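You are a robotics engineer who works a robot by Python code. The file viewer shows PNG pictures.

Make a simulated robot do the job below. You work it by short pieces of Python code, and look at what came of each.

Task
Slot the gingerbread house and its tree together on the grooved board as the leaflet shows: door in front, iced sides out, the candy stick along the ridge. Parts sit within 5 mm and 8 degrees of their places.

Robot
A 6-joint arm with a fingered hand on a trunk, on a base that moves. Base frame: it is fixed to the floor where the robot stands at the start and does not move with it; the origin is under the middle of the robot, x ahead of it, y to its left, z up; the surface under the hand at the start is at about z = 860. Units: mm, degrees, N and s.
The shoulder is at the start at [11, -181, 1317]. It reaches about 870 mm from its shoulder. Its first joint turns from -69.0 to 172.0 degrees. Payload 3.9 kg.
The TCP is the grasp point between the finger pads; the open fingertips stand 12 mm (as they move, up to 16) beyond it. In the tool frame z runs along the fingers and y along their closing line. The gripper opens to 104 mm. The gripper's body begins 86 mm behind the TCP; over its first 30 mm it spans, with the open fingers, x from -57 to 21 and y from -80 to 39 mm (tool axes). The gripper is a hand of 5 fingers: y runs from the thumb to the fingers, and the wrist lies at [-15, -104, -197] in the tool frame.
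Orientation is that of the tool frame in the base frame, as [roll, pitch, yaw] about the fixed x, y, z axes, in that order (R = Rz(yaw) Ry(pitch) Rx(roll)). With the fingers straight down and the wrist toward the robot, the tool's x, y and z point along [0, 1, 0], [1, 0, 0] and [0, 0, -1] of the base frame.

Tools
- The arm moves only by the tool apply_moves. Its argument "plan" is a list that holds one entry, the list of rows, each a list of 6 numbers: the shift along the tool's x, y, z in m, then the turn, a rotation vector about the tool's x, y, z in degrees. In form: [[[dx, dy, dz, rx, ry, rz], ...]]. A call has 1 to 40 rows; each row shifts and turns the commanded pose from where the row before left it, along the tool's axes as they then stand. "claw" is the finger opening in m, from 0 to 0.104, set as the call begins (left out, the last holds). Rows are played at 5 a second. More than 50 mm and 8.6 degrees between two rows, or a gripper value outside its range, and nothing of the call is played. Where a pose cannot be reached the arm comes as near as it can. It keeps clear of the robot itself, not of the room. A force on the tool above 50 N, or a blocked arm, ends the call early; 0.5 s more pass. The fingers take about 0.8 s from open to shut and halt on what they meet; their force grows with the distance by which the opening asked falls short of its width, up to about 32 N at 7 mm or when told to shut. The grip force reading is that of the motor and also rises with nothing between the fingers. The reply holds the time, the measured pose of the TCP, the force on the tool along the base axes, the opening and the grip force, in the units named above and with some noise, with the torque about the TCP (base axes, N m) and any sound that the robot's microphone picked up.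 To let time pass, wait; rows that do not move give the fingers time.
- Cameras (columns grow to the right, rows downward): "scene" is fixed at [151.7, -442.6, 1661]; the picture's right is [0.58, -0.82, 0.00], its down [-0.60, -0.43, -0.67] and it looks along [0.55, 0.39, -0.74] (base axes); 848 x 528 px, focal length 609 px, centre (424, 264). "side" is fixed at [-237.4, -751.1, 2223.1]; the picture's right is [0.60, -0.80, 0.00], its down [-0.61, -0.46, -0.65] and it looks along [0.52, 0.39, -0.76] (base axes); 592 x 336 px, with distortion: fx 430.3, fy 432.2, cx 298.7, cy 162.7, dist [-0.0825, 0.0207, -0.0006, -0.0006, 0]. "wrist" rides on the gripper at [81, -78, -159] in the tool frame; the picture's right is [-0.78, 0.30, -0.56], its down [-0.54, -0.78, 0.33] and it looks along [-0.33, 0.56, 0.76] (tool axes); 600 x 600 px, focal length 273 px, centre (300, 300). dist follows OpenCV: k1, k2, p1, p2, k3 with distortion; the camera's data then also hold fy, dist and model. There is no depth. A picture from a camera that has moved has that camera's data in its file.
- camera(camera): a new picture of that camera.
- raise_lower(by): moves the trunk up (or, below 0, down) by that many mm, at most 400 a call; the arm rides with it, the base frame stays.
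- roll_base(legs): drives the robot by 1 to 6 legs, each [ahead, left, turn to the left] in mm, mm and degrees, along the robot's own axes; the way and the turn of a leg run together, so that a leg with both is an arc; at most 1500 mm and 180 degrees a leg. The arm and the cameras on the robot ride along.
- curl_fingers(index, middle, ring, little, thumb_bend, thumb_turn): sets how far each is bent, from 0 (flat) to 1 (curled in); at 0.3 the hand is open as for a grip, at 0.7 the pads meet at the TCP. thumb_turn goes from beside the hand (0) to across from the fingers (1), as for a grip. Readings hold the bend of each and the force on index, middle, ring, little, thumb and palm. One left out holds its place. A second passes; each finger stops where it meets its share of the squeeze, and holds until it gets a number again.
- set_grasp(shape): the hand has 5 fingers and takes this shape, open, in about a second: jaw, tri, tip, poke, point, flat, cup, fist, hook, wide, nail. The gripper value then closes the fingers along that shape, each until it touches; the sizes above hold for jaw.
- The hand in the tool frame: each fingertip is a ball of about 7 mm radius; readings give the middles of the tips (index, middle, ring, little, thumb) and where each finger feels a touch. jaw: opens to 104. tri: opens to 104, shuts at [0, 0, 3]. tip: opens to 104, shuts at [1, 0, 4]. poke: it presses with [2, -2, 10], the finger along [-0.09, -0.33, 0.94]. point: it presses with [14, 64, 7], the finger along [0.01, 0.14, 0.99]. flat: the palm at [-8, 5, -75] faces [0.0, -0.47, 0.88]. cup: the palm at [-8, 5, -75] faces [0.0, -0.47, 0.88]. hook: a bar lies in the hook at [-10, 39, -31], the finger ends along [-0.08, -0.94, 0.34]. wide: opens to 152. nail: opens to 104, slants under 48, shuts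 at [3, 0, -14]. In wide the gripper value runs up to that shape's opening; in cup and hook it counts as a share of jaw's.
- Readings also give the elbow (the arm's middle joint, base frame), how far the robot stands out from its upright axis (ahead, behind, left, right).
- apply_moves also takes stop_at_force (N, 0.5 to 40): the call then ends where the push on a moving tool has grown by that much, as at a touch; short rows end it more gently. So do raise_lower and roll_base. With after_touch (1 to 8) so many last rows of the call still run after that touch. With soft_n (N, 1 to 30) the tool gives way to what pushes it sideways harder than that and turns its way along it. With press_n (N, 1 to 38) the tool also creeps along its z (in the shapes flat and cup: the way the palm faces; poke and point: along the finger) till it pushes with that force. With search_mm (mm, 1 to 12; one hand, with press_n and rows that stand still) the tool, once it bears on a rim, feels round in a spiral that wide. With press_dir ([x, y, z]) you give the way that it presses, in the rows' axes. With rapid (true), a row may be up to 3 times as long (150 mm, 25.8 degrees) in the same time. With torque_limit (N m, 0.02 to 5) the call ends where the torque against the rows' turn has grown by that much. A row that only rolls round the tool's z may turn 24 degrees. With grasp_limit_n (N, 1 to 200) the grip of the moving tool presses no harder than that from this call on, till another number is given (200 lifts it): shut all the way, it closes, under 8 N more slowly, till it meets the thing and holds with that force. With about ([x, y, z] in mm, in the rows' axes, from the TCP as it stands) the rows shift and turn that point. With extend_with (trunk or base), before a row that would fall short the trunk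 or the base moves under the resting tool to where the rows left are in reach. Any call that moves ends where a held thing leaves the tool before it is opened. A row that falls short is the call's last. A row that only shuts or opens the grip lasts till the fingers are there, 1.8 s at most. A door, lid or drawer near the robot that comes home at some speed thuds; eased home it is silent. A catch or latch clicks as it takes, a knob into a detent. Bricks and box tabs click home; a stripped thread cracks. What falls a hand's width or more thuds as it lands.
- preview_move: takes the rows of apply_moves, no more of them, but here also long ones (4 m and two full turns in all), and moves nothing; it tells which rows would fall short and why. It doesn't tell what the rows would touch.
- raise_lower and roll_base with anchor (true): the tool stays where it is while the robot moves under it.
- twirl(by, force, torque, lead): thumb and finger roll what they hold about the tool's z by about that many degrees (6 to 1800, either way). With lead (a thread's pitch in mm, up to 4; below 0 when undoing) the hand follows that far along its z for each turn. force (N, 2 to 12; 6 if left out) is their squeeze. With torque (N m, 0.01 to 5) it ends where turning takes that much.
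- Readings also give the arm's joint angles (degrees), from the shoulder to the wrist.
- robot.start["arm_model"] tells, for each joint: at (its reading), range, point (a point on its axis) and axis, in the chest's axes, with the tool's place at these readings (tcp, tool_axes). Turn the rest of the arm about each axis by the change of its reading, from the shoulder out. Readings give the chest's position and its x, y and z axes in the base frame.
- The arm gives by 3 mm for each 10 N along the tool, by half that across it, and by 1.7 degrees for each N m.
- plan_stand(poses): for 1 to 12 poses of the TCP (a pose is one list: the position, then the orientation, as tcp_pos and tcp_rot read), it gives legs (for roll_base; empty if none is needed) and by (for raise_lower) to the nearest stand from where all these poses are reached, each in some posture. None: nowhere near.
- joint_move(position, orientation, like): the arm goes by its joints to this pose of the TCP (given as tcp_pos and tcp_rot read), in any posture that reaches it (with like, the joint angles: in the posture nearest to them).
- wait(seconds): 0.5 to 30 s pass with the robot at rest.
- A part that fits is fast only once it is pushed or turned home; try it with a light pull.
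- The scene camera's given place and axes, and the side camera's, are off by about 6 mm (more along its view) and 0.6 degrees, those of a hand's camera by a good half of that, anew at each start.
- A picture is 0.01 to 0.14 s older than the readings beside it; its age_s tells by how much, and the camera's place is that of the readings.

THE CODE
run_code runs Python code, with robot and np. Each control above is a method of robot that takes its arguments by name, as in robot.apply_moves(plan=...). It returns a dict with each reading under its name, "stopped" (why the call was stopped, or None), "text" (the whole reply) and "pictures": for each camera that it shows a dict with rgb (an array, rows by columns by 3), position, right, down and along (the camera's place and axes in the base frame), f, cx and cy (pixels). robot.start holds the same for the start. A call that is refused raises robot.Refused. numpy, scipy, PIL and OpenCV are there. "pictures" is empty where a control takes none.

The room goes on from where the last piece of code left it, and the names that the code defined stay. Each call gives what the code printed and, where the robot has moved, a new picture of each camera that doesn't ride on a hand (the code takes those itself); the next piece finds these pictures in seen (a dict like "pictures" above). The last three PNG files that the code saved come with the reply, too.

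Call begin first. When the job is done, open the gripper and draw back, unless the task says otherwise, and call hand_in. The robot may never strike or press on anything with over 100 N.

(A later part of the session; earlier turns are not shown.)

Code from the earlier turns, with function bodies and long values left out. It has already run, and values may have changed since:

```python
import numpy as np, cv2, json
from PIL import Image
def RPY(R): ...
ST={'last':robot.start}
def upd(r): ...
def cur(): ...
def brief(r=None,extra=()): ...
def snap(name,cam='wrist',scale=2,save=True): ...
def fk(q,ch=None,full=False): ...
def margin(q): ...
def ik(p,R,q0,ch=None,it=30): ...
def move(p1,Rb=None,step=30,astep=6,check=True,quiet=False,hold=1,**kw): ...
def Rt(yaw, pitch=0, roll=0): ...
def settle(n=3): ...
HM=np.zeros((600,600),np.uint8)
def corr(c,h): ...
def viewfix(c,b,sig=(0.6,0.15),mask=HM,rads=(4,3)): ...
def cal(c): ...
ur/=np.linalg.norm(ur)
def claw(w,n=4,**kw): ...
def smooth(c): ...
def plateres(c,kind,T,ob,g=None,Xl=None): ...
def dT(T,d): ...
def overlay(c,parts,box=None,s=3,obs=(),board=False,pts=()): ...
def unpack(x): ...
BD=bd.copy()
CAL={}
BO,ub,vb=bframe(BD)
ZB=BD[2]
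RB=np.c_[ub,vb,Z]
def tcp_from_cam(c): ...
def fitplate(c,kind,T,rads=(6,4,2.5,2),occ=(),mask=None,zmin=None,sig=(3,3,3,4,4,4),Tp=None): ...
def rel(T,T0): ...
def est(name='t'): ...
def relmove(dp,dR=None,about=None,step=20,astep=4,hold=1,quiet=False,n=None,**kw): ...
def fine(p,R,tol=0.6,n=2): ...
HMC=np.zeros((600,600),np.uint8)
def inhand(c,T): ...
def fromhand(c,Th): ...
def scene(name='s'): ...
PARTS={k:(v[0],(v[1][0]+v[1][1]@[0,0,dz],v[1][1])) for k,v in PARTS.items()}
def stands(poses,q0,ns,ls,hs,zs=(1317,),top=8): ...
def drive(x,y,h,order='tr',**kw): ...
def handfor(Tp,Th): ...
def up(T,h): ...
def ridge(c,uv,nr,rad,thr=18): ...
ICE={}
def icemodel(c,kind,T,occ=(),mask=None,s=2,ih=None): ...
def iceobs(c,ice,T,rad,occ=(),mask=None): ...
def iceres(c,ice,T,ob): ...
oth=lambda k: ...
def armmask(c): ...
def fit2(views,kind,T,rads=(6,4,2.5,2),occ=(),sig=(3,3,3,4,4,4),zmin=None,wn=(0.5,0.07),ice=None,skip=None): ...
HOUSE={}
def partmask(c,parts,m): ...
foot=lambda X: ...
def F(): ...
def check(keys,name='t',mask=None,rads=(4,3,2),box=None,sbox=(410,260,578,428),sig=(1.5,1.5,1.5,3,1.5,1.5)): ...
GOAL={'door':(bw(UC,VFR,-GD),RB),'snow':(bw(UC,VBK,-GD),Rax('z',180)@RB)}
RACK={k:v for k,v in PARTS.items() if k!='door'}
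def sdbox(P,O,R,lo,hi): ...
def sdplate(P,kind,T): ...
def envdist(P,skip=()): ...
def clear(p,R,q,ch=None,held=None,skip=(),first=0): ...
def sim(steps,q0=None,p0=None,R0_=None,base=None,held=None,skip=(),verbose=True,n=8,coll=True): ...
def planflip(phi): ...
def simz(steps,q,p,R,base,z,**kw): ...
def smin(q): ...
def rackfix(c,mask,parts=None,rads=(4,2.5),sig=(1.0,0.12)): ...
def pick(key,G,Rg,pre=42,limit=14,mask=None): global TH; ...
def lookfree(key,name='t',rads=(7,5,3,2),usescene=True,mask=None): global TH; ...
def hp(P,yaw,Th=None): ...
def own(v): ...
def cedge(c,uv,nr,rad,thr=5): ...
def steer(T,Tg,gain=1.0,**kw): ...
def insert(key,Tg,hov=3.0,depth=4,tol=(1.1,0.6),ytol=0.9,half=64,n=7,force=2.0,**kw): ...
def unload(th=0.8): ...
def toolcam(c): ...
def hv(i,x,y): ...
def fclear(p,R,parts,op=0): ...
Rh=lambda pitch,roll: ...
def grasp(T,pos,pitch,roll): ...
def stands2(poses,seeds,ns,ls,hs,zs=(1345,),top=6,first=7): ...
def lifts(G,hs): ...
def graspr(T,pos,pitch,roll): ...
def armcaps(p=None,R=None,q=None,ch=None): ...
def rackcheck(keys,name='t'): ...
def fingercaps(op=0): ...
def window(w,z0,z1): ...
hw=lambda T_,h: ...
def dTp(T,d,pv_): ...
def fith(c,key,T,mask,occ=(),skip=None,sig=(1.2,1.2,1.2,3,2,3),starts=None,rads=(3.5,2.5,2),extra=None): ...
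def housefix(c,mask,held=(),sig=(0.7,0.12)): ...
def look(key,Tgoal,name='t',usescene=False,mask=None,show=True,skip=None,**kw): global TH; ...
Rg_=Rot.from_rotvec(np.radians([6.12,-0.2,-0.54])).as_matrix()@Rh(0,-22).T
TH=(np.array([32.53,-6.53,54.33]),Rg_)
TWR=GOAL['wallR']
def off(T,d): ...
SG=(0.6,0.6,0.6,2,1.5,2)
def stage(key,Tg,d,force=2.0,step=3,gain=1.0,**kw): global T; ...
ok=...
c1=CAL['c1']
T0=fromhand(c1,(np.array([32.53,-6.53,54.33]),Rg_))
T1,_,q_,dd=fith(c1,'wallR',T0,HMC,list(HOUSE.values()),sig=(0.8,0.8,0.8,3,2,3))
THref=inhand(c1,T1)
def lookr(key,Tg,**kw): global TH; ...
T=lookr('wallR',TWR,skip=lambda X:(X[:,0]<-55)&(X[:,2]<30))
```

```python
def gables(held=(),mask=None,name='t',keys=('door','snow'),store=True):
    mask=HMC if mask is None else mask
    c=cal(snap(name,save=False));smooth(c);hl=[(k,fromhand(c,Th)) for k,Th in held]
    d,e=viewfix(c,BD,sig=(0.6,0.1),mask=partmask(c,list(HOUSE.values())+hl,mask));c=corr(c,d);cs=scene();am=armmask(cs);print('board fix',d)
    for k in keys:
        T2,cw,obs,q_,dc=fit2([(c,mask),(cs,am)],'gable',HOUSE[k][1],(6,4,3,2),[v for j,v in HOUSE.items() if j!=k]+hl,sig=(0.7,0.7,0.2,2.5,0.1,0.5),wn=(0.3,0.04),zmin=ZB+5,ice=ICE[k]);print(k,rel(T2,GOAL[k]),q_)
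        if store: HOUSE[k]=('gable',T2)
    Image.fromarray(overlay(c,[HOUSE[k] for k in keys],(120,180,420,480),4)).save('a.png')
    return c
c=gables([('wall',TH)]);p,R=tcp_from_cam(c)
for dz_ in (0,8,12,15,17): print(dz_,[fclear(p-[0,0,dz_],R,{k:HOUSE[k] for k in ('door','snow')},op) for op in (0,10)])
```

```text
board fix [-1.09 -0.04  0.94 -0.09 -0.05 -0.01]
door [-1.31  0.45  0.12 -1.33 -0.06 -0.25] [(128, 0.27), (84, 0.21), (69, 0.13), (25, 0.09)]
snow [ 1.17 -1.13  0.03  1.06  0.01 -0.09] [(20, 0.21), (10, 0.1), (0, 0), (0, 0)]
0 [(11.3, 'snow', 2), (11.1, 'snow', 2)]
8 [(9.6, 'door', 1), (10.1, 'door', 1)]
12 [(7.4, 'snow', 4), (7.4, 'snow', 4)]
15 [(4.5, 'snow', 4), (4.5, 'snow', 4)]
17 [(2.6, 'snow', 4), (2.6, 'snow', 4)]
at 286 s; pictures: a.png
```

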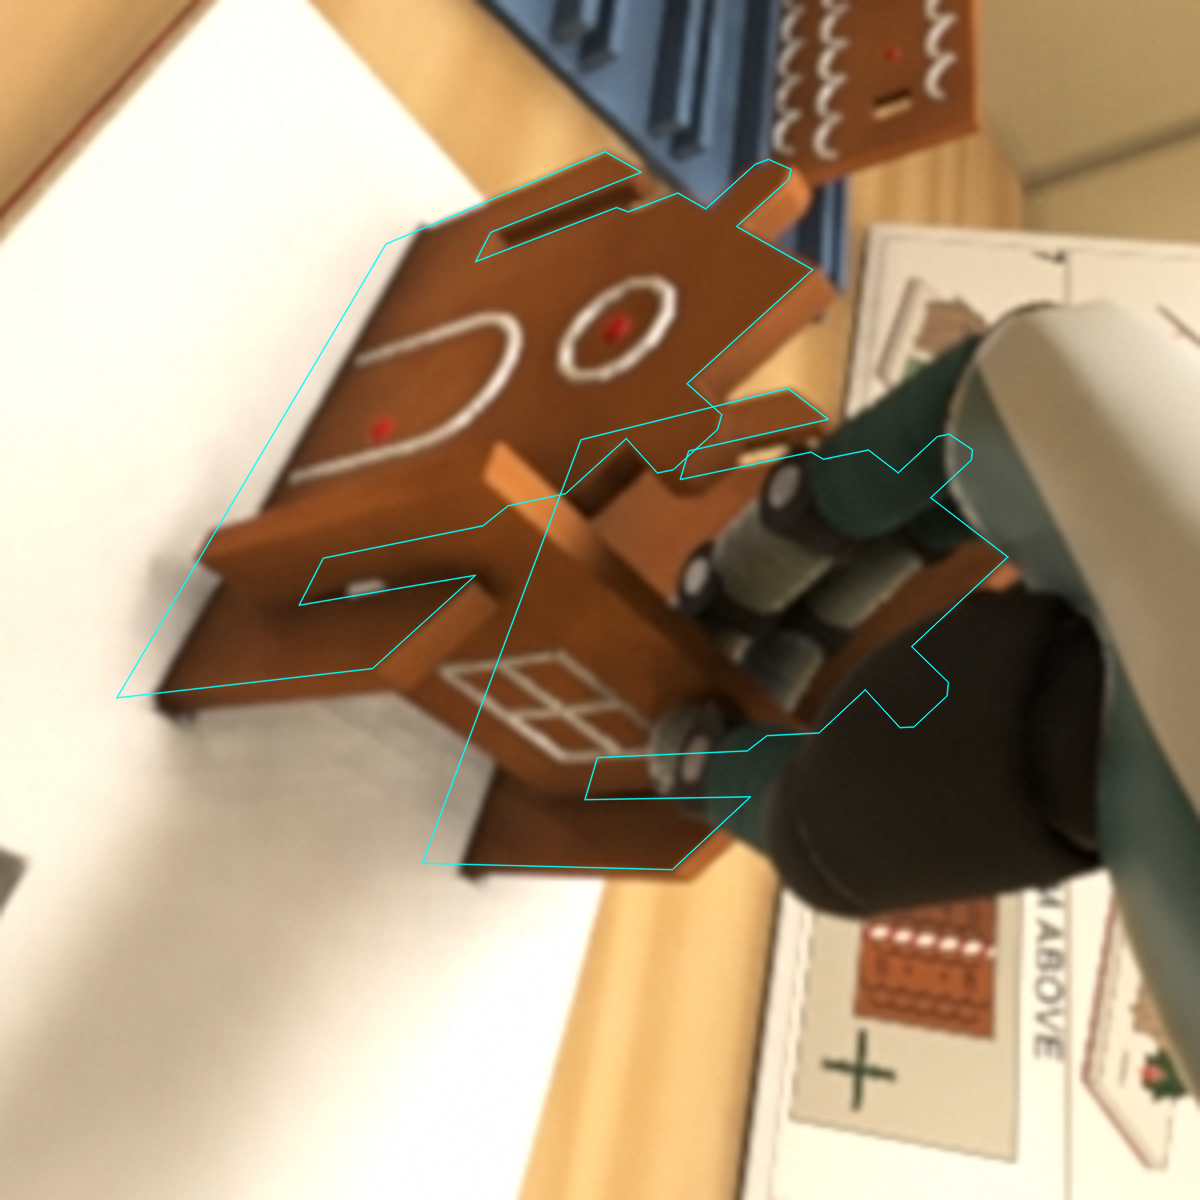

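```python
relmove(-1.5*vb+1.0*ub,quiet=True)
r=relmove([0,0,-15],step=1.5,stop_at_force=2.5);print(F(),ST['last']['touch'])
c=gables([('wall',TH)]);print(rel(fromhand(c,TH),TWR))
```

```text
t 289.2 pos [561.7, -308.0, 947.8] rot [175.1, 21.4, 153.5] F [0.6, 0.1, -0.1] M [0.03, -0.03, 0.01] w 0.2 g 17.8 ff [9.7, 8.1, 0.0, 0.1, 17.9, 0.1] stop None
[-0.14 -0.2  -0.18] [[10.1, 2.3, 4.0], [-8.6, 3.2, 3.5], None, None, [0.8, -4.7, 3.2]]
board fix [-0.14 -0.18  0.3  -0.07 -0.02 -0.  ]
door [-1.    0.41  0.18  0.07 -0.08 -0.36] [(123, 0.35), (87, 0.24), (69, 0.14), (29, 0.12)]
snow [ 1.05 -1.16  0.02 -0.22  0.01 -0.18] [(12, 0.08), (26, 0.13), (0, 0), (0, 0)]
[-0.62 -0.05  2.48 -0.43  0.79 -0.2 ]
at 290 s; pictures: scene, side, a.png
```

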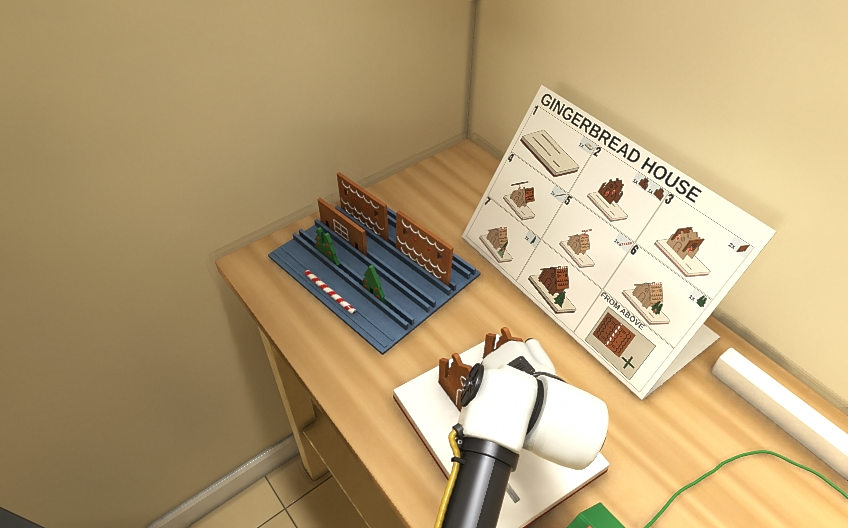

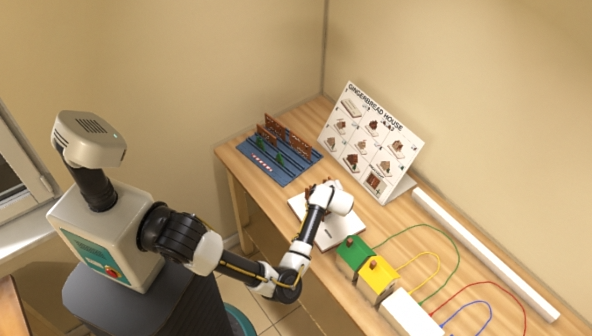

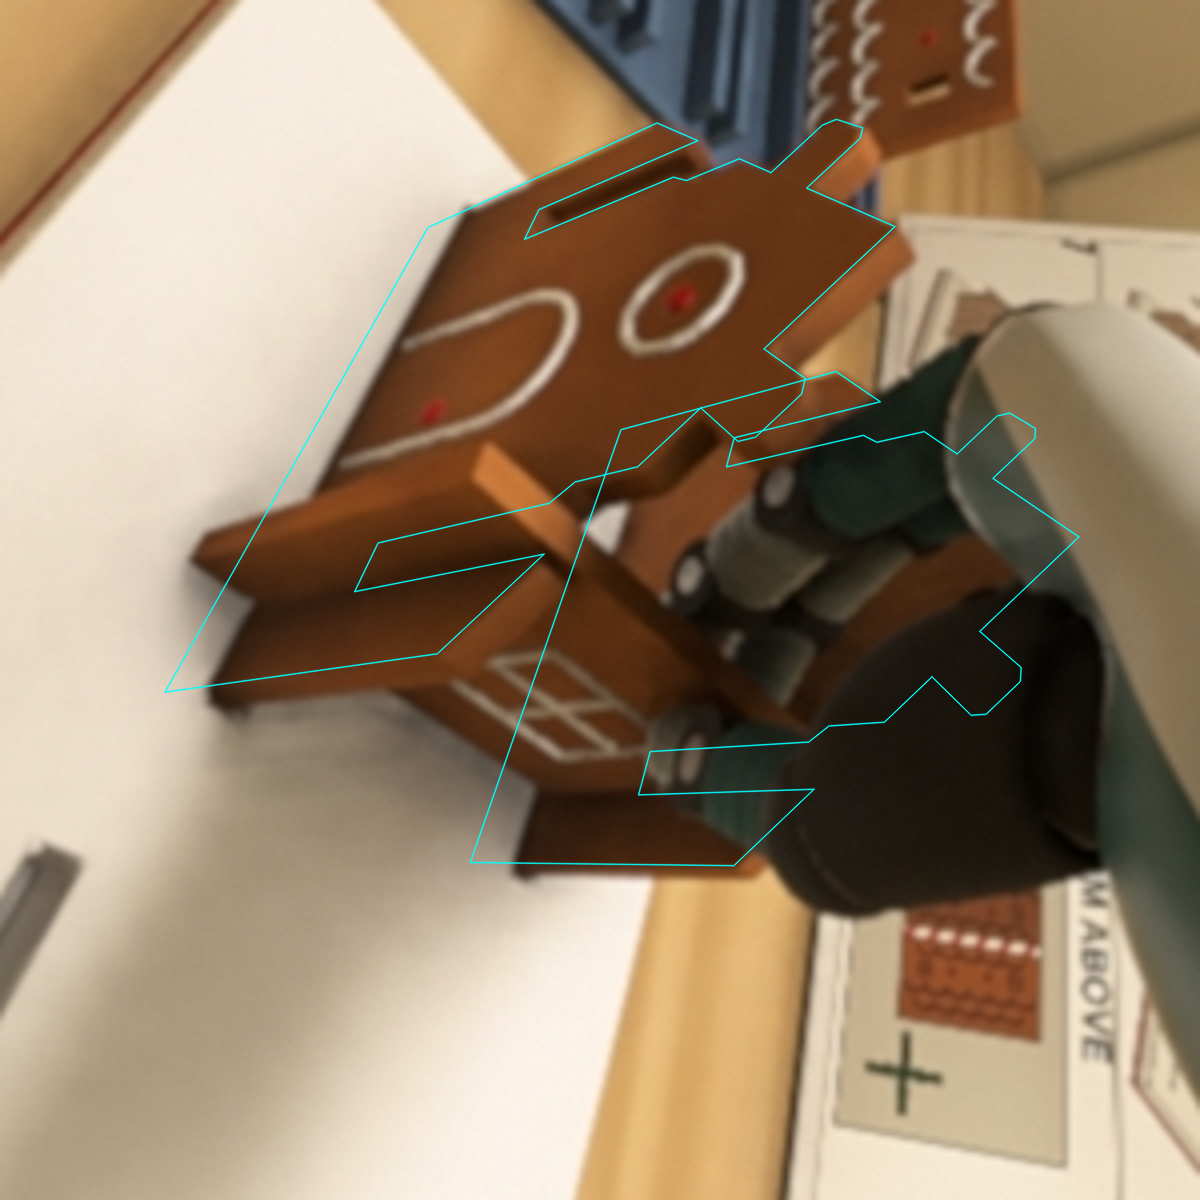

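```python
r=relmove([0,0,-4],step=0.8,stop_at_force=2);print(F(),ST['last']['touch'])
unload()
c=cal(snap('t',save=False));print(rel(fromhand(c,TH),TWR))
r=claw(0,3,grasp_limit_n=4);r=claw(17,5);brief(r)
r=relmove([0,0,75],step=8,stop_at_force=3)
HOUSE['wallR']=('wall',off(TWR,[0,1,0]));settle(1);check(['door','snow','wallR'],sig=(1,1,1,2,0.5,0.7))
```

```text
t 291.3 pos [561.1, -308.9, 946.8] rot [175.0, 21.6, 153.5] F [-0.5, -0.2, 0.7] M [-0.01, 0.0, -0.02] w 0.2 g 18.4 ff [9.9, 8.0, 0.0, 0.0, 18.1, 0.1] stop None
[-0.19 -0.31  0.97] [[9.8, 2.5, 4.2], [-8.8, 3.1, 4.1], None, None, [1.1, -5.1, 3.1]]
unloaded [-0.22  0.03 -0.22]
[-1.04 -0.82  0.39 -0.38  0.96 -0.01]
t 298.2 pos [560.8, -308.6, 947.1] rot [175.0, 21.4, 153.5] F [-0.6, 0.4, -0.8] M [-0.01, -0.05, -0.02] w 15.6 g 0.1 ff [0.0, 0.0, 0.1, 0.0, 0.0, 0.0] stop None
t 301.6 pos [561.9, -307.5, 1023.5] rot [175.0, 21.5, 153.5] F [0.1, 0.2, -0.1] M [0.02, -0.01, -0.03] w 15.6 g 0.0 ff [0.0, 0.0, 0.0, 0.0, 0.1, 0.0] stop None
door [-0.98  0.15  0.61  0.04 -0.17 -0.64] [(150, 0.32), (73, 0.4), (68, 0.12), (19, 0.17)]
snow [ 1.99 -2.75 -1.13 -0.19 -0.09 -0.27] [(94, 0.19), (0, 0), (0, 0), (0, 0)]
wallR [ 0.75  2.31 -3.54  0.55  0.12 -0.67] [(118, 0.16), (0, 0), (28, 0.17), (0, 0)]
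at 302 s; pictures: scene, side, a.png
```

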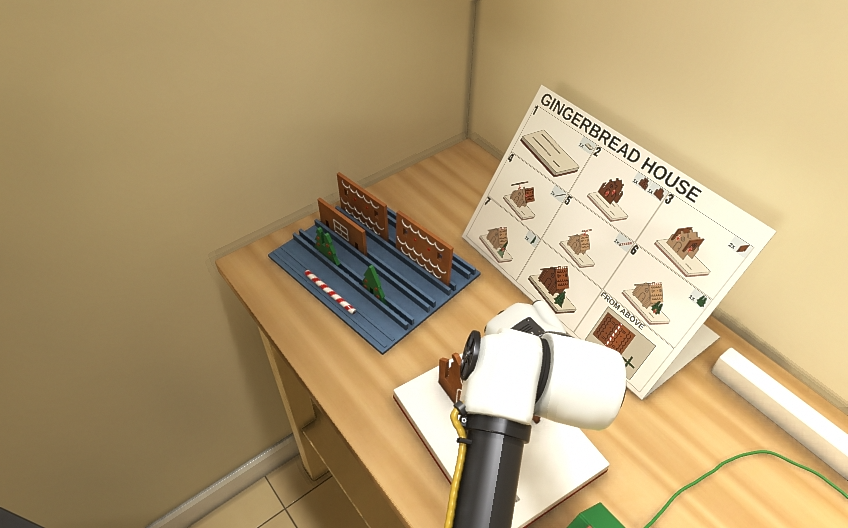

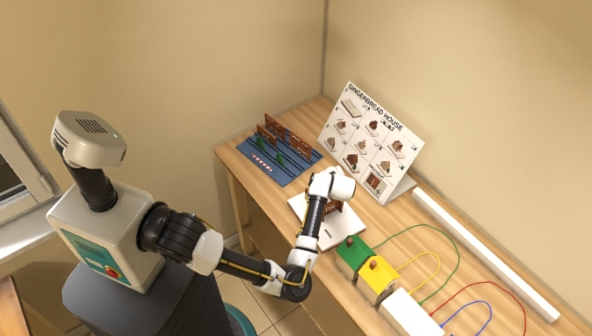

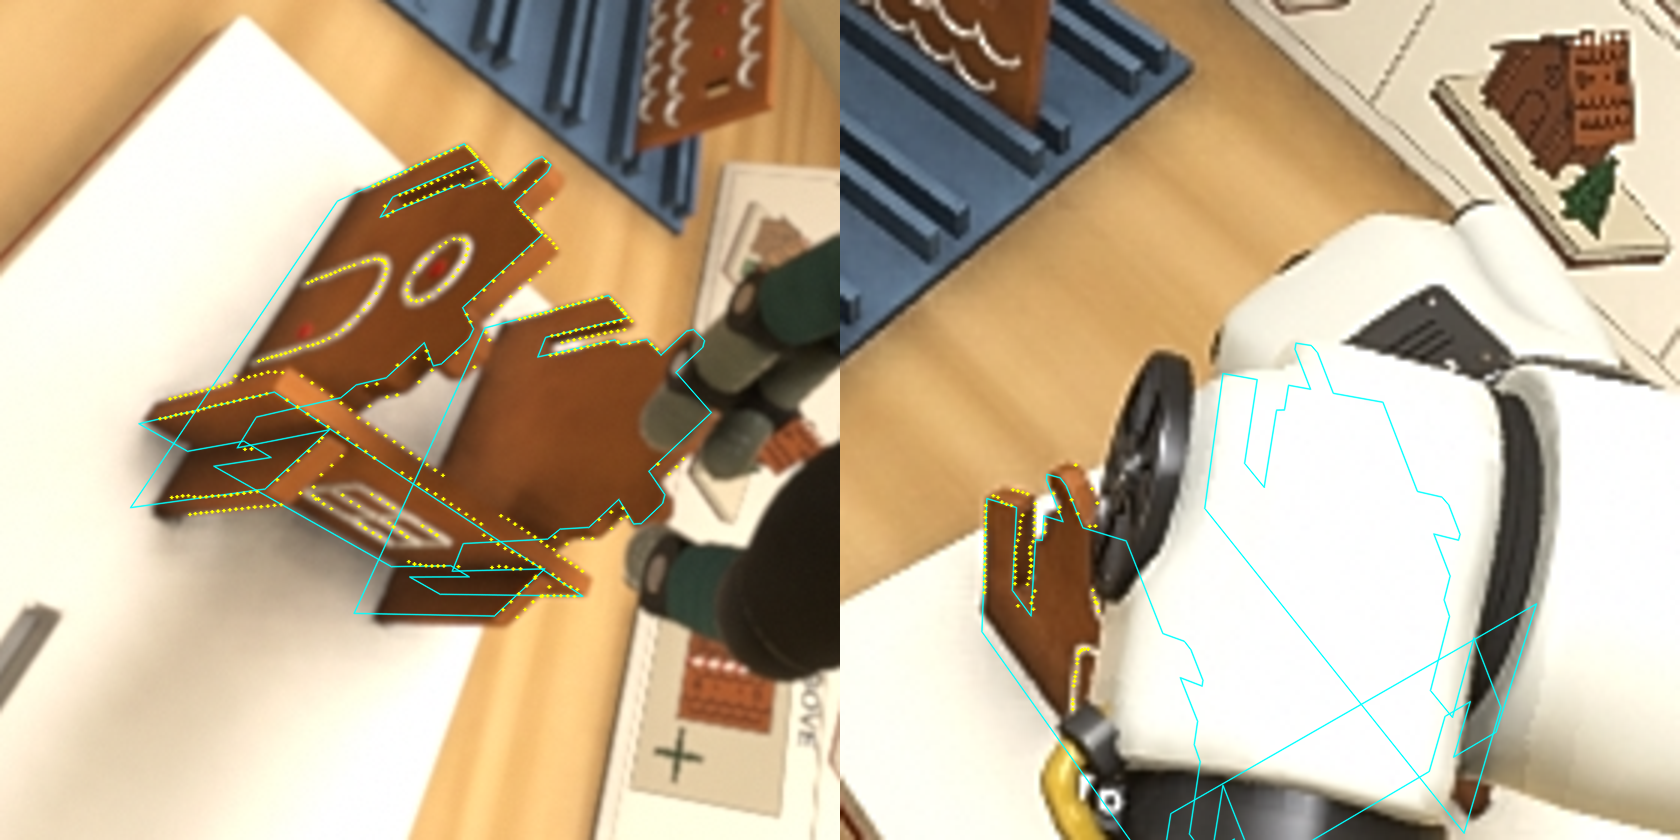

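```python
HOUSE['door']=('gable',(GOAL['door'][0]+vb*0.5-ub*1.0,RB));HOUSE['snow']=('gable',(GOAL['snow'][0]+vb*0.9-ub*1.0,GOAL['snow'][1]));HOUSE['wallR']=('wall',off(TWR,[0,1,-0.5]))
p,R=cur();Gp=grasp(RACK['wallL'][1],[0,1,59],4,0);Gq=(Gp[0]+ur*148,Gp[1])
st=[('m',p+[0,0,50],R),('m',[600,-270,1085],Rt(-15,3,-5)),('b',10,-60,40,'rt'),('m',Gp[0]+[0,0,90],Gp[1]),('m',*Gp),('m',*Gq)]
mm,cc,*_=sim(st,skip=('wallLR',))
if mm>5:
    move(st[0][1],st[0][2],step=15);move(st[1][1],st[1][2],step=20,astep=5)
    upd(robot.set_grasp(shape='tip'));claw(18,6,grasp_limit_n=6)
    drive(10,-60,40,'rt');move(Gp[0]+[0,0,90],Gp[1],step=20);move(Gp[0]+[0,0,45],Gp[1],step=12,stop_at_force=5)
    settle(1);check(['door','snow','wallR'],sbox=(410,300,578,468),sig=(0.5,0.5,0.3,1,0.3,0.5))
```

```text
m [ 562. -308. 1073.] q [15, 52, 103, 67, -68, -45] margin 41 clear (33.8, 'snowH', 3)
m [ 600. -270. 1085.] q [34, 14, 92, -7, -92, 21] margin 23 clear (66.3, 'snowH', 2)
b [ 690.    8. 1085.] q [34, 14, 92, -7, -92, 21] margin 23 clear (80.6, 'snowH', 3)
m [ 700.  118. 1016.] q [43, 0, 62, -30, -77, 48] margin 23 clear (33.2, 'wallL', 9)
m [700. 118. 926.] q [40, 0, 49, -33, -64, 56] margin 23 clear (6.6, 'trees', 1)
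m [677. -28. 926.] q [19, 13, 82, -17, -73, 48] margin 24 clear (6.6, 'trees', 1)
t 303.3 pos [560.5, -307.0, 1071.1] rot [175.1, 21.4, 153.6] F [-0.1, 0.3, 0.9] M [0.01, 0.02, 0.03] w 15.6 g 0.0 ff [0.0, 0.0, 0.1, 0.0, 0.0, 0.0] stop None ('joint angles', [17.0, 50.0, 0.0, 103.9, 65.3, -70.7, -44.7])
t 307.4 pos [598.9, -271.3, 1087.5] rot [177.0, 5.2, 74.6] F [-0.1, -0.3, 1.0] M [0.01, -0.01, 0.0] w 15.6 g 0.1 ff [0.0, 0.0, 0.1, 0.0, 0.1, 0.1] stop None ('joint angles', [35.8, 13.5, 0.0, 91.4, -9.2, -92.6, 20.4])
t 314.2 pos [692.6, 14.2, 1085.5] rot [177.2, 5.2, 100.3] F [-0.5, 0.7, -0.1] M [-0.02, 0.0, 0.02] w 16.2 g 0.1 ff [0.0, 0.0, 0.1, 0.0, 0.1, 0.0] stop None ('robot x, y, heading', [8.5, -64.5, 40.5]) ('joint angles', [35.9, 13.4, 0.0, 91.4, -9.2, -92.6, 20.4]) ('elbow', [346.6, -112.8, 1101.7])
t 316.6 pos [697.7, 116.2, 1017.6] rot [175.7, 0.2, 81.4] F [0.6, 0.7, 0.0] M [-0.03, -0.01, 0.01] w 16.2 g 0.0 ff [0.0, 0.1, 0.0, 0.0, 0.0, 0.1] stop None ('joint angles', [43.1, -0.7, 0.0, 62.7, -31.3, -77.8, 48.2])
t 319.1 pos [699.8, 119.9, 969.5] rot [175.9, -0.3, 81.2] F [0.0, 0.0, -0.1] M [-0.03, -0.01, 0.0] w 16.2 g 0.1 ff [0.0, 0.0, 0.0, 0.1, 0.0, 0.0] stop None ('joint angles', [41.6, -0.5, 0.0, 56.0, -32.2, -70.9, 52.9])
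numpy/_core/fromnumeric.py:3860: RuntimeWarning: Mean of empty slice.
  return _methods._mean(a, axis=axis, dtype=dtype,
numpy/_core/_methods.py:144: RuntimeWarning: invalid value encountered in scalar divide
  ret = ret.dtype.type(ret / rcount)
door [-1.35  0.46  0.01  0.   -0.08 -0.39] [(0, 0), (163, 0.2), (0, 0), (63, 0.1)]
snow [ 0.79 -1.31 -0.03 -0.29 -0.12 -0.49] [(0, 0), (144, 0.15), (0, 0), (0, 0)]
wallR [-1.25  1.37 -0.56  0.69  0.94 -0.22] [(0, 0), (142, 0.15), (0, 0), (18, 1.05)]
at 320 s; pictures: scene, side, a.png
```

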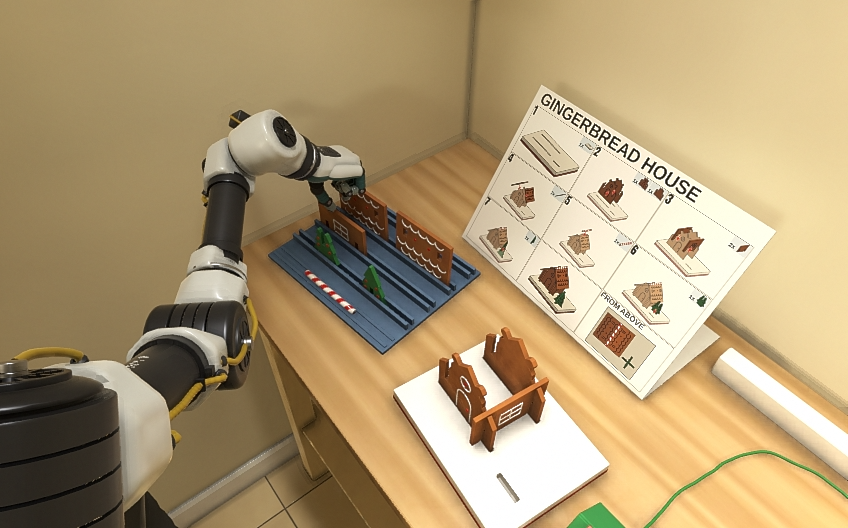

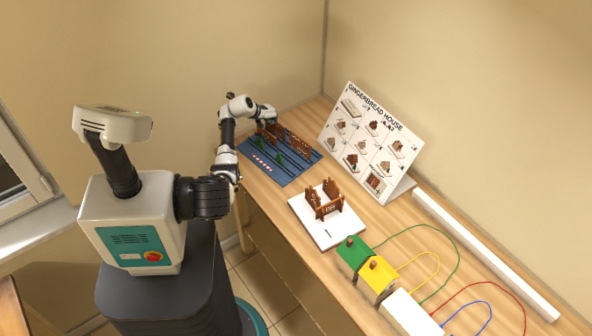

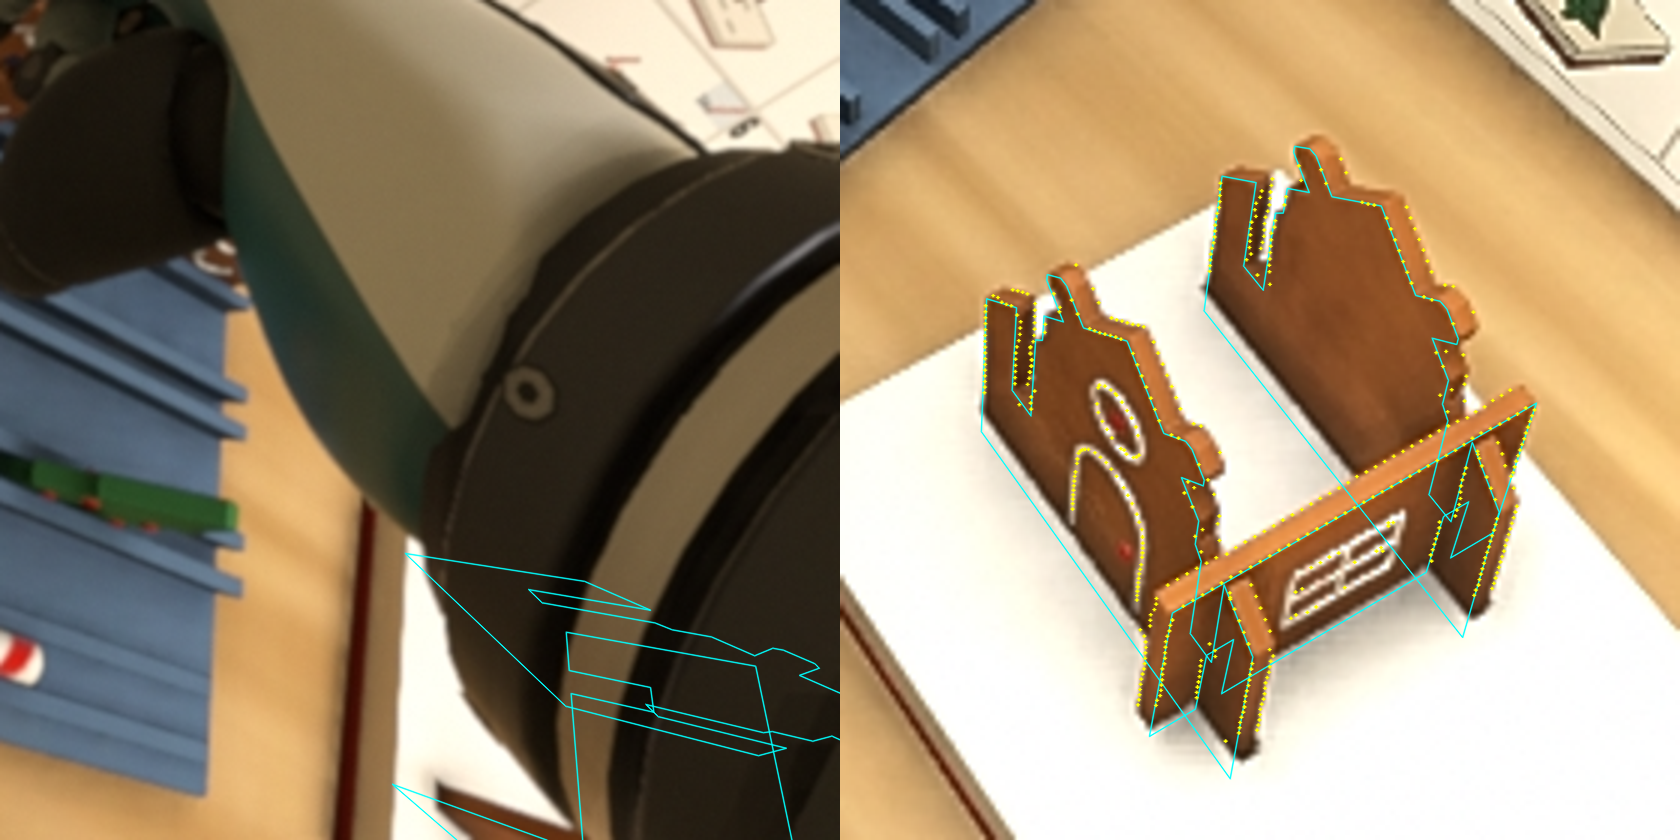

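```python
if pick('wallL',*Gp,pre=43,limit=7):
    r=relmove([0,0,2],step=1,stop_at_force=3)
    r=relmove(ur*148,step=5,stop_at_force=3);print(F())
    RACK['wallL']=('wall',(RACK['wallL'][1][0]+ur*148,RACK['wallL'][1][1]))
    c,d=rackfix(cal(snap('t',save=False)),HM|HMC,{k:v for k,v in RACK.items() if k!='wallL'});print(rel(fromhand(c,TH),RACK['wallL'][1]))
    Image.fromarray(overlay(c,RACK.values(),(120,180,420,480),4)).save('a.png')
```

```text
hover err [ 0.03 -1.38 -1.6 ] [-0.33  0.08  0.11]
t 322.7 pos [699.8, 119.9, 925.9] rot [175.9, -0.3, 81.2] F [0.7, 0.7, 0.7] M [-0.04, -0.01, -0.02] w 16.2 g 0.1 ff [0.1, 0.1, 0.1, 0.0, 0.0, 0.0] stop None
grip err [ 0.4  -0.96 -0.02] [-0.23  0.1   0.09]
t 325.8 pos [699.7, 120.0, 926.0] rot [175.9, -0.3, 81.2] F [0.3, 0.0, 0.1] M [0.02, 0.02, -0.02] w 2.9 g 7.2 ff [6.7, 0.0, 0.0, 0.0, 6.8, 0.1] stop None ('fingertips', [[0.9, 7.5, 3.7], [-8.2, -3.0, -58.3], [-25.6, -4.9, -64.9], [-37.0, -6.2, -71.0], [-0.5, -9.6, 2.8]]) ('touch', [[1.3, 4.5, 2.4], None, None, None, [-0.8, -3.2, 4.3]])
F [-0.22, -0.09, 0.0]
t 326.6 pos [699.4, 118.8, 927.4] rot [175.9, -0.3, 81.2] F [-0.5, 1.4, -0.3] M [-0.01, 0.02, 0.01] w 2.9 g 7.1 ff [6.7, 0.1, 0.0, 0.0, 6.8, 0.1] stop None
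t 333.0 pos [677.9, -26.8, 926.8] rot [175.9, -0.3, 81.2] F [-0.2, 0.0, -0.4] M [0.03, -0.02, -0.02] w 4.5 g 6.5 ff [6.8, 0.0, 0.0, 0.1, 6.9, 0.0] stop None
[ 0.27  0.22 -0.11]
[-1.24  0.01  1.89  0.    0.14  0.07]
at 334 s; pictures: scene, side, a.png
```

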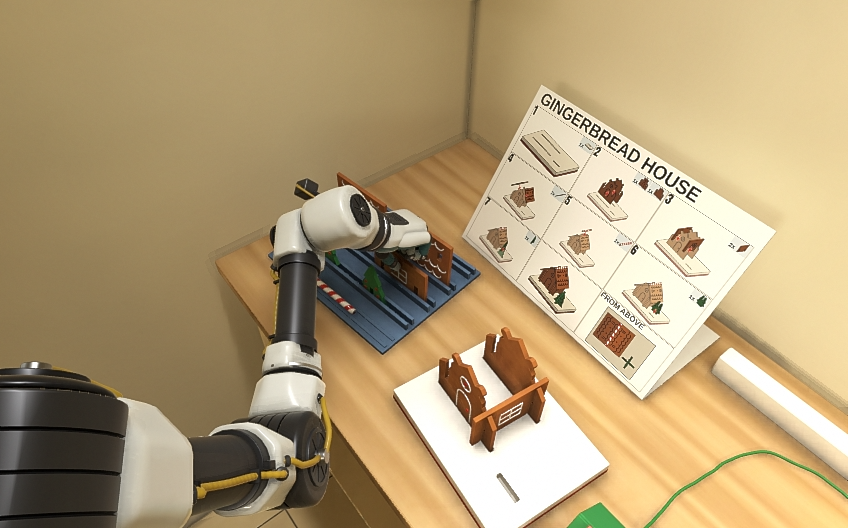

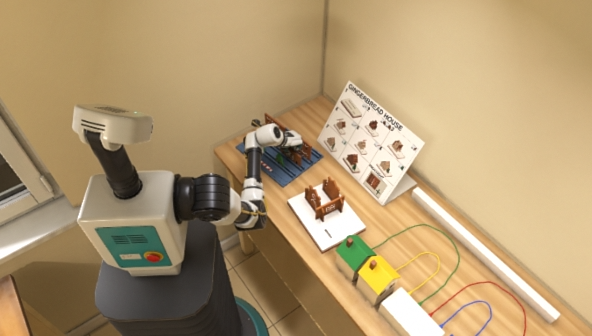

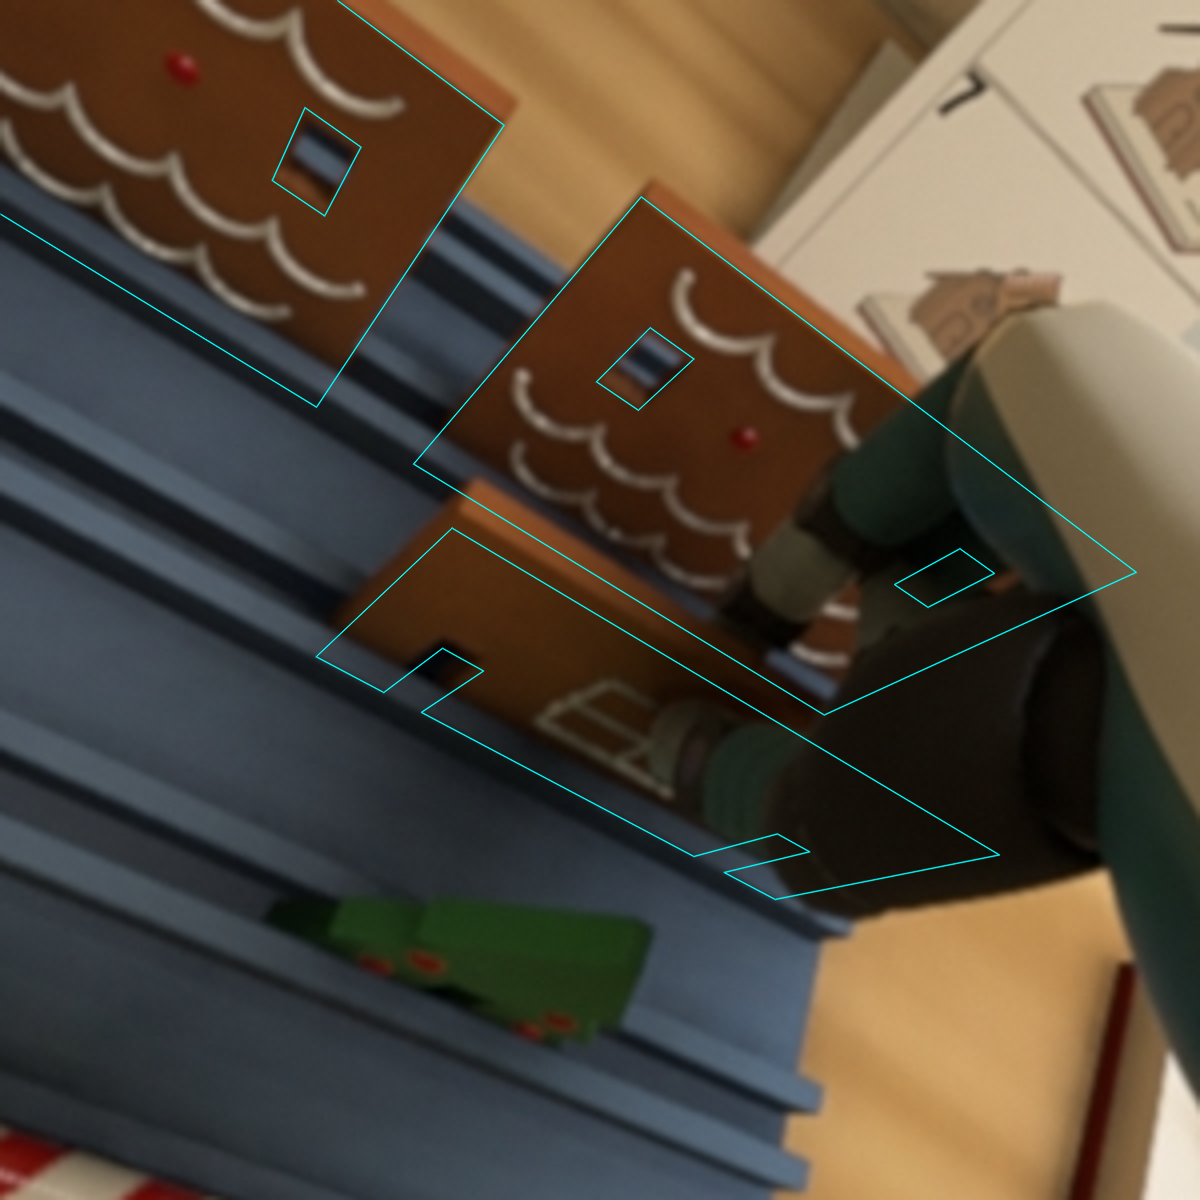

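```python
r=relmove([0,0,-2.5],step=1,stop_at_force=2);unload()
claw(17,5);relmove([0,0,45],step=10,stop_at_force=4);settle(1)
PARTS['wallL']=RACK['wallL'];rackcheck(['wallL','roofR']);relmove([-10,0,80],step=20)
Gp=grasp(RACK['wallL'][1],[9,1,63],5,-20);GL=grasp(off(GOAL['wallL'],[0,-1,0]),[9,1,63],4,-20)
_=stands2(lifts(GL,(135,80,0)),[[-52,134,0,80,127,-86,132],[-47,135,0,88,-52,86,-42]],[30,75,120],[100,50,0,-50],[22,28,34,40,46],zs=(1240,1200,1160),top=12,first=8)
```

```text
t 334.5 pos [679.3, -26.7, 925.3] rot [175.9, -0.3, 81.2] F [0.2, -0.3, -0.3] M [0.02, 0.06, 0.01] w 4.5 g 7.0 ff [6.8, 0.0, 0.1, 0.0, 6.9, 0.0] stop None
unloaded [ 0.   -0.05 -0.27]
t 339.5 pos [676.6, -27.9, 971.1] rot [175.9, -0.3, 81.2] F [0.2, 0.5, 0.2] M [0.0, 0.0, 0.04] w 16.6 g 0.0 ff [0.1, 0.1, 0.1, 0.1, 0.2, 0.0] stop None
wallL [-1.    0.56 -0.12 -0.09  0.02  0.02] [(42, 0.15), (84, 0.07), (20, 0.08), (7, 1.83)]
roofR [-0.14 -0.59  0.27 -3.49  0.01  0.11] [(39, 0.1), (37, 0.06), (55, 0.11), (49, 0.09)]
t 341.5 pos [666.9, -26.8, 1050.5] rot [175.9, -0.3, 81.2] F [-0.4, 0.8, 0.0] M [0.03, -0.01, -0.01] w 16.6 g 0.1 ff [0.1, 0.1, 0.0, 0.0, 0.0, 0.0] stop None
(13, 75, 100, 28, 1240, (99, 76), [-49, 134, 101, 121, -78, 149]) (64.8, 'snowH', 8)
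(12, 30, 50, 34, 1240, (42, 40), [-54, 135, 89, 127, -80, 144]) (64.8, 'snowH', 8)
(12, 75, 50, 34, 1240, (86, 28), [-47, 130, 102, 122, -80, 154]) (64.8, 'snowH', 8)
(12, 120, 50, 28, 1240, (129, 16), [-51, 133, 88, -58, 82, -40]) (64.8, 'snowH', 8)
(11, 30, 0, 40, 1240, (29, -8), [-52, 132, 89, 128, -82, 147]) (64.8, 'snowH', 8)
(11, 120, 100, 22, 1240, (143, 64), [-52, 135, 87, -59, 81, -45]) (64.8, 'snowH', 8)
(10, 30, 100, 28, 1200, (56, 88), [-49, 136, 90, 125, -84, 140]) (64.8, 'snowH', 8)
(10, 30, 50, 34, 1200, (42, 40), [-46, 133, 91, 125, -86, 145]) (64.8, 'snowH', 8)
(10, 75, 100, 22, 1200, (99, 76), [-51, 137, 77, -57, 88, -53]) (64.8, 'snowH', 8)
(10, 75, 100, 28, 1200, (99, 76), [-41, 131, 103, 119, -85, 150]) (64.8, 'snowH', 8)
(10, 75, 0, 34, 1240, (72, -20), [-55, 132, 77, -53, 86, -45]) (64.8, 'snowH', 8)
(10, 120, 100, 28, 1240, (143, 64), [-42, 128, 112, 115, -80, 159]) (64.8, 'snowH', 8)
at 342 s; pictures: scene, side, a.png
```

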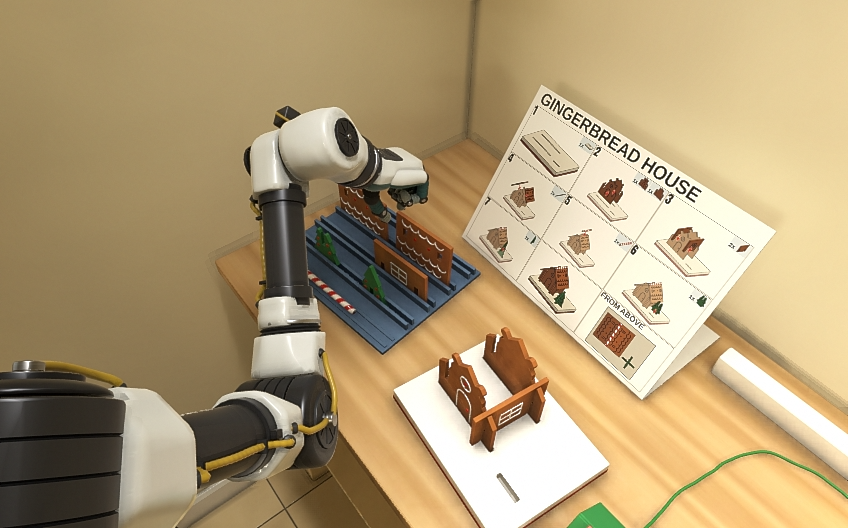

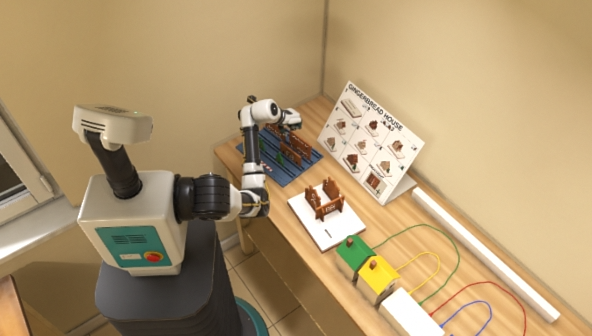

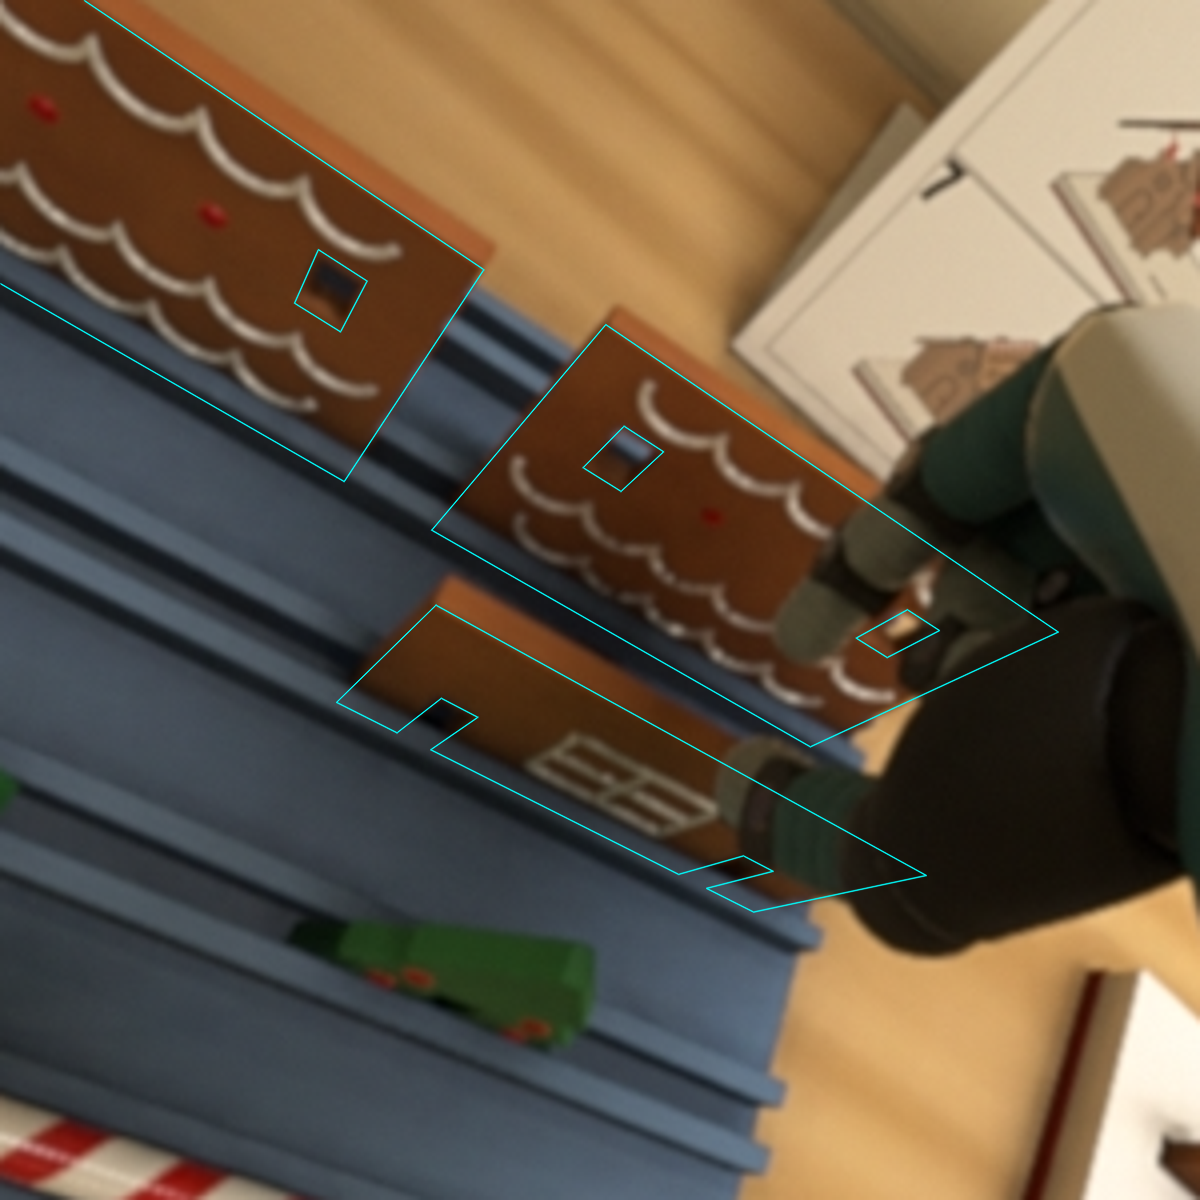

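```python
def jsim(qa,qb,n=12,held=None):
    pa=fk(qa)[0];pb=fk(qb)[0];dev=0;cc=(1e9,);zmin=1e9
    for s in np.linspace(0,1,n+1):
        q=qa+(qb-qa)*s;p,R=fk(q);u=np.clip((p-pa)@(pb-pa)/max((pb-pa)@(pb-pa),1e-6),0,1);dev=max(dev,np.linalg.norm(p-pa-u*(pb-pa)));cc=min(cc,clear(p,R,q,None,held));zmin=min(zmin,p[2])
    return round(dev),round(zmin),cc
qa=np.array(ST['last']['joint angles']);best=[]
for P in ([640,-150,1130],[640,-220,1130],[600,-220,1130],[680,-150,1130],[680,-220,1130],[640,-280,1130]):
    R=Rt(-30,3,-15);qb,e=ik(P,R,[-45,125,0,100,68,-68,110])
    if e<1: print(P,qb,round(margin(qb)),jsim(qa,qb))
    else: print(P,'no')
```

```text
[640, -150, 1130] [-37.23 139.27   0.   114.72  77.47 -65.14 121.02] 8 (125, 1046, (74.6, 'roofRR', 2))
[640, -220, 1130] [-26.67 114.92   0.   117.35  62.24 -80.96 110.75] 27 (74, 1046, (74.5, 'roofRR', 2))
[600, -220, 1130] [-19.94 104.42   0.   125.89  56.63 -93.52 110.58] 18 (72, 1051, (82.6, 'roofRR', 2))
[680, -150, 1130] [-41.87 141.92   0.   105.13  81.65 -60.44 115.13] 5 (140, 1035, (67.3, 'roofRR', 2))
[680, -220, 1130] [-33.33 122.95   0.   108.05  67.9  -70.73 108.78] 24 (80, 1035, (66.4, 'roofRR', 2))
[640, -280, 1130] no
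at 342 s; pictures: none, as the robot has not moved
```

```python
P=[640,-205,1130];R=Rt(-30,3,-15);qb,e=ik(P,R,[-30,120,0,117,64,-78,112]);print(qb,jsim(qa,qb))
try:
    r=upd(robot.joint_move(position=P,orientation=[float(a) for a in RPY(R)],like=[float(a) for a in qb]));brief(r,['joint angles','elbow','chest position'])
except robot.Refused as ex: print('refused',ex)
upd(robot.set_grasp(shape='tri'));claw(18,6,grasp_limit_n=16)
_=stands2(lifts(Gp,(165,80,0)),[[-45,125,0,100,68,-68,110]],[30,75,120],[0,-60,-120,-180],[52,58,64,70,76],zs=(1240,),top=8,first=8)
```

```text
[-29.56 120.88   0.   117.09  65.76 -76.95 113.99] (81, 1046, (75.6, 'roofRR', 2))
t 347.1 pos [639.9, -205.0, 1130.2] rot [176.7, 15.0, 59.3] F [-0.7, 1.0, 0.3] M [0.0, 0.0, 0.02] w 16.6 g 0.0 ff [0.0, 0.1, 0.1, 0.1, 0.0, 0.0] stop None ('joint angles', [-28.7, 121.3, 0.0, 118.1, 66.0, -77.8, 114.3]) ('elbow', [398.2, -339.6, 1480.9]) ('chest position', [-11.8, -83.6, 1343.1])
(19, 30, 0, 52, 1240, (29, -8), [-46, 118, 115, 48, -70, 118]) (58.8, 'trees', 8)
(18, 30, -60, 58, 1240, (13, -66), [-48, 121, 110, 54, -68, 120]) (58.8, 'trees', 8)
(18, 75, -60, 58, 1240, (56, -78), [-47, 123, 118, 54, -72, 126]) (58.8, 'trees', 8)
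(17, 75, -120, 64, 1240, (40, -136), [-49, 125, 112, 61, -70, 126]) (58.8, 'trees', 8)
(16, 30, -120, 64, 1240, (-4, -124), [-50, 122, 105, 60, -66, 119]) (58.8, 'trees', 8)
(16, 120, -120, 64, 1240, (83, -148), [-49, 131, 119, 63, -70, 134]) (58.8, 'trees', 8)
(15, 75, 0, 52, 1240, (72, -20), [-46, 120, 123, 48, -75, 125]) (58.8, 'trees', 8)
(15, 75, -180, 70, 1240, (23, -194), [-51, 126, 105, 67, -67, 124]) (58.8, 'trees', 8)
at 351 s; pictures: scene, side
```

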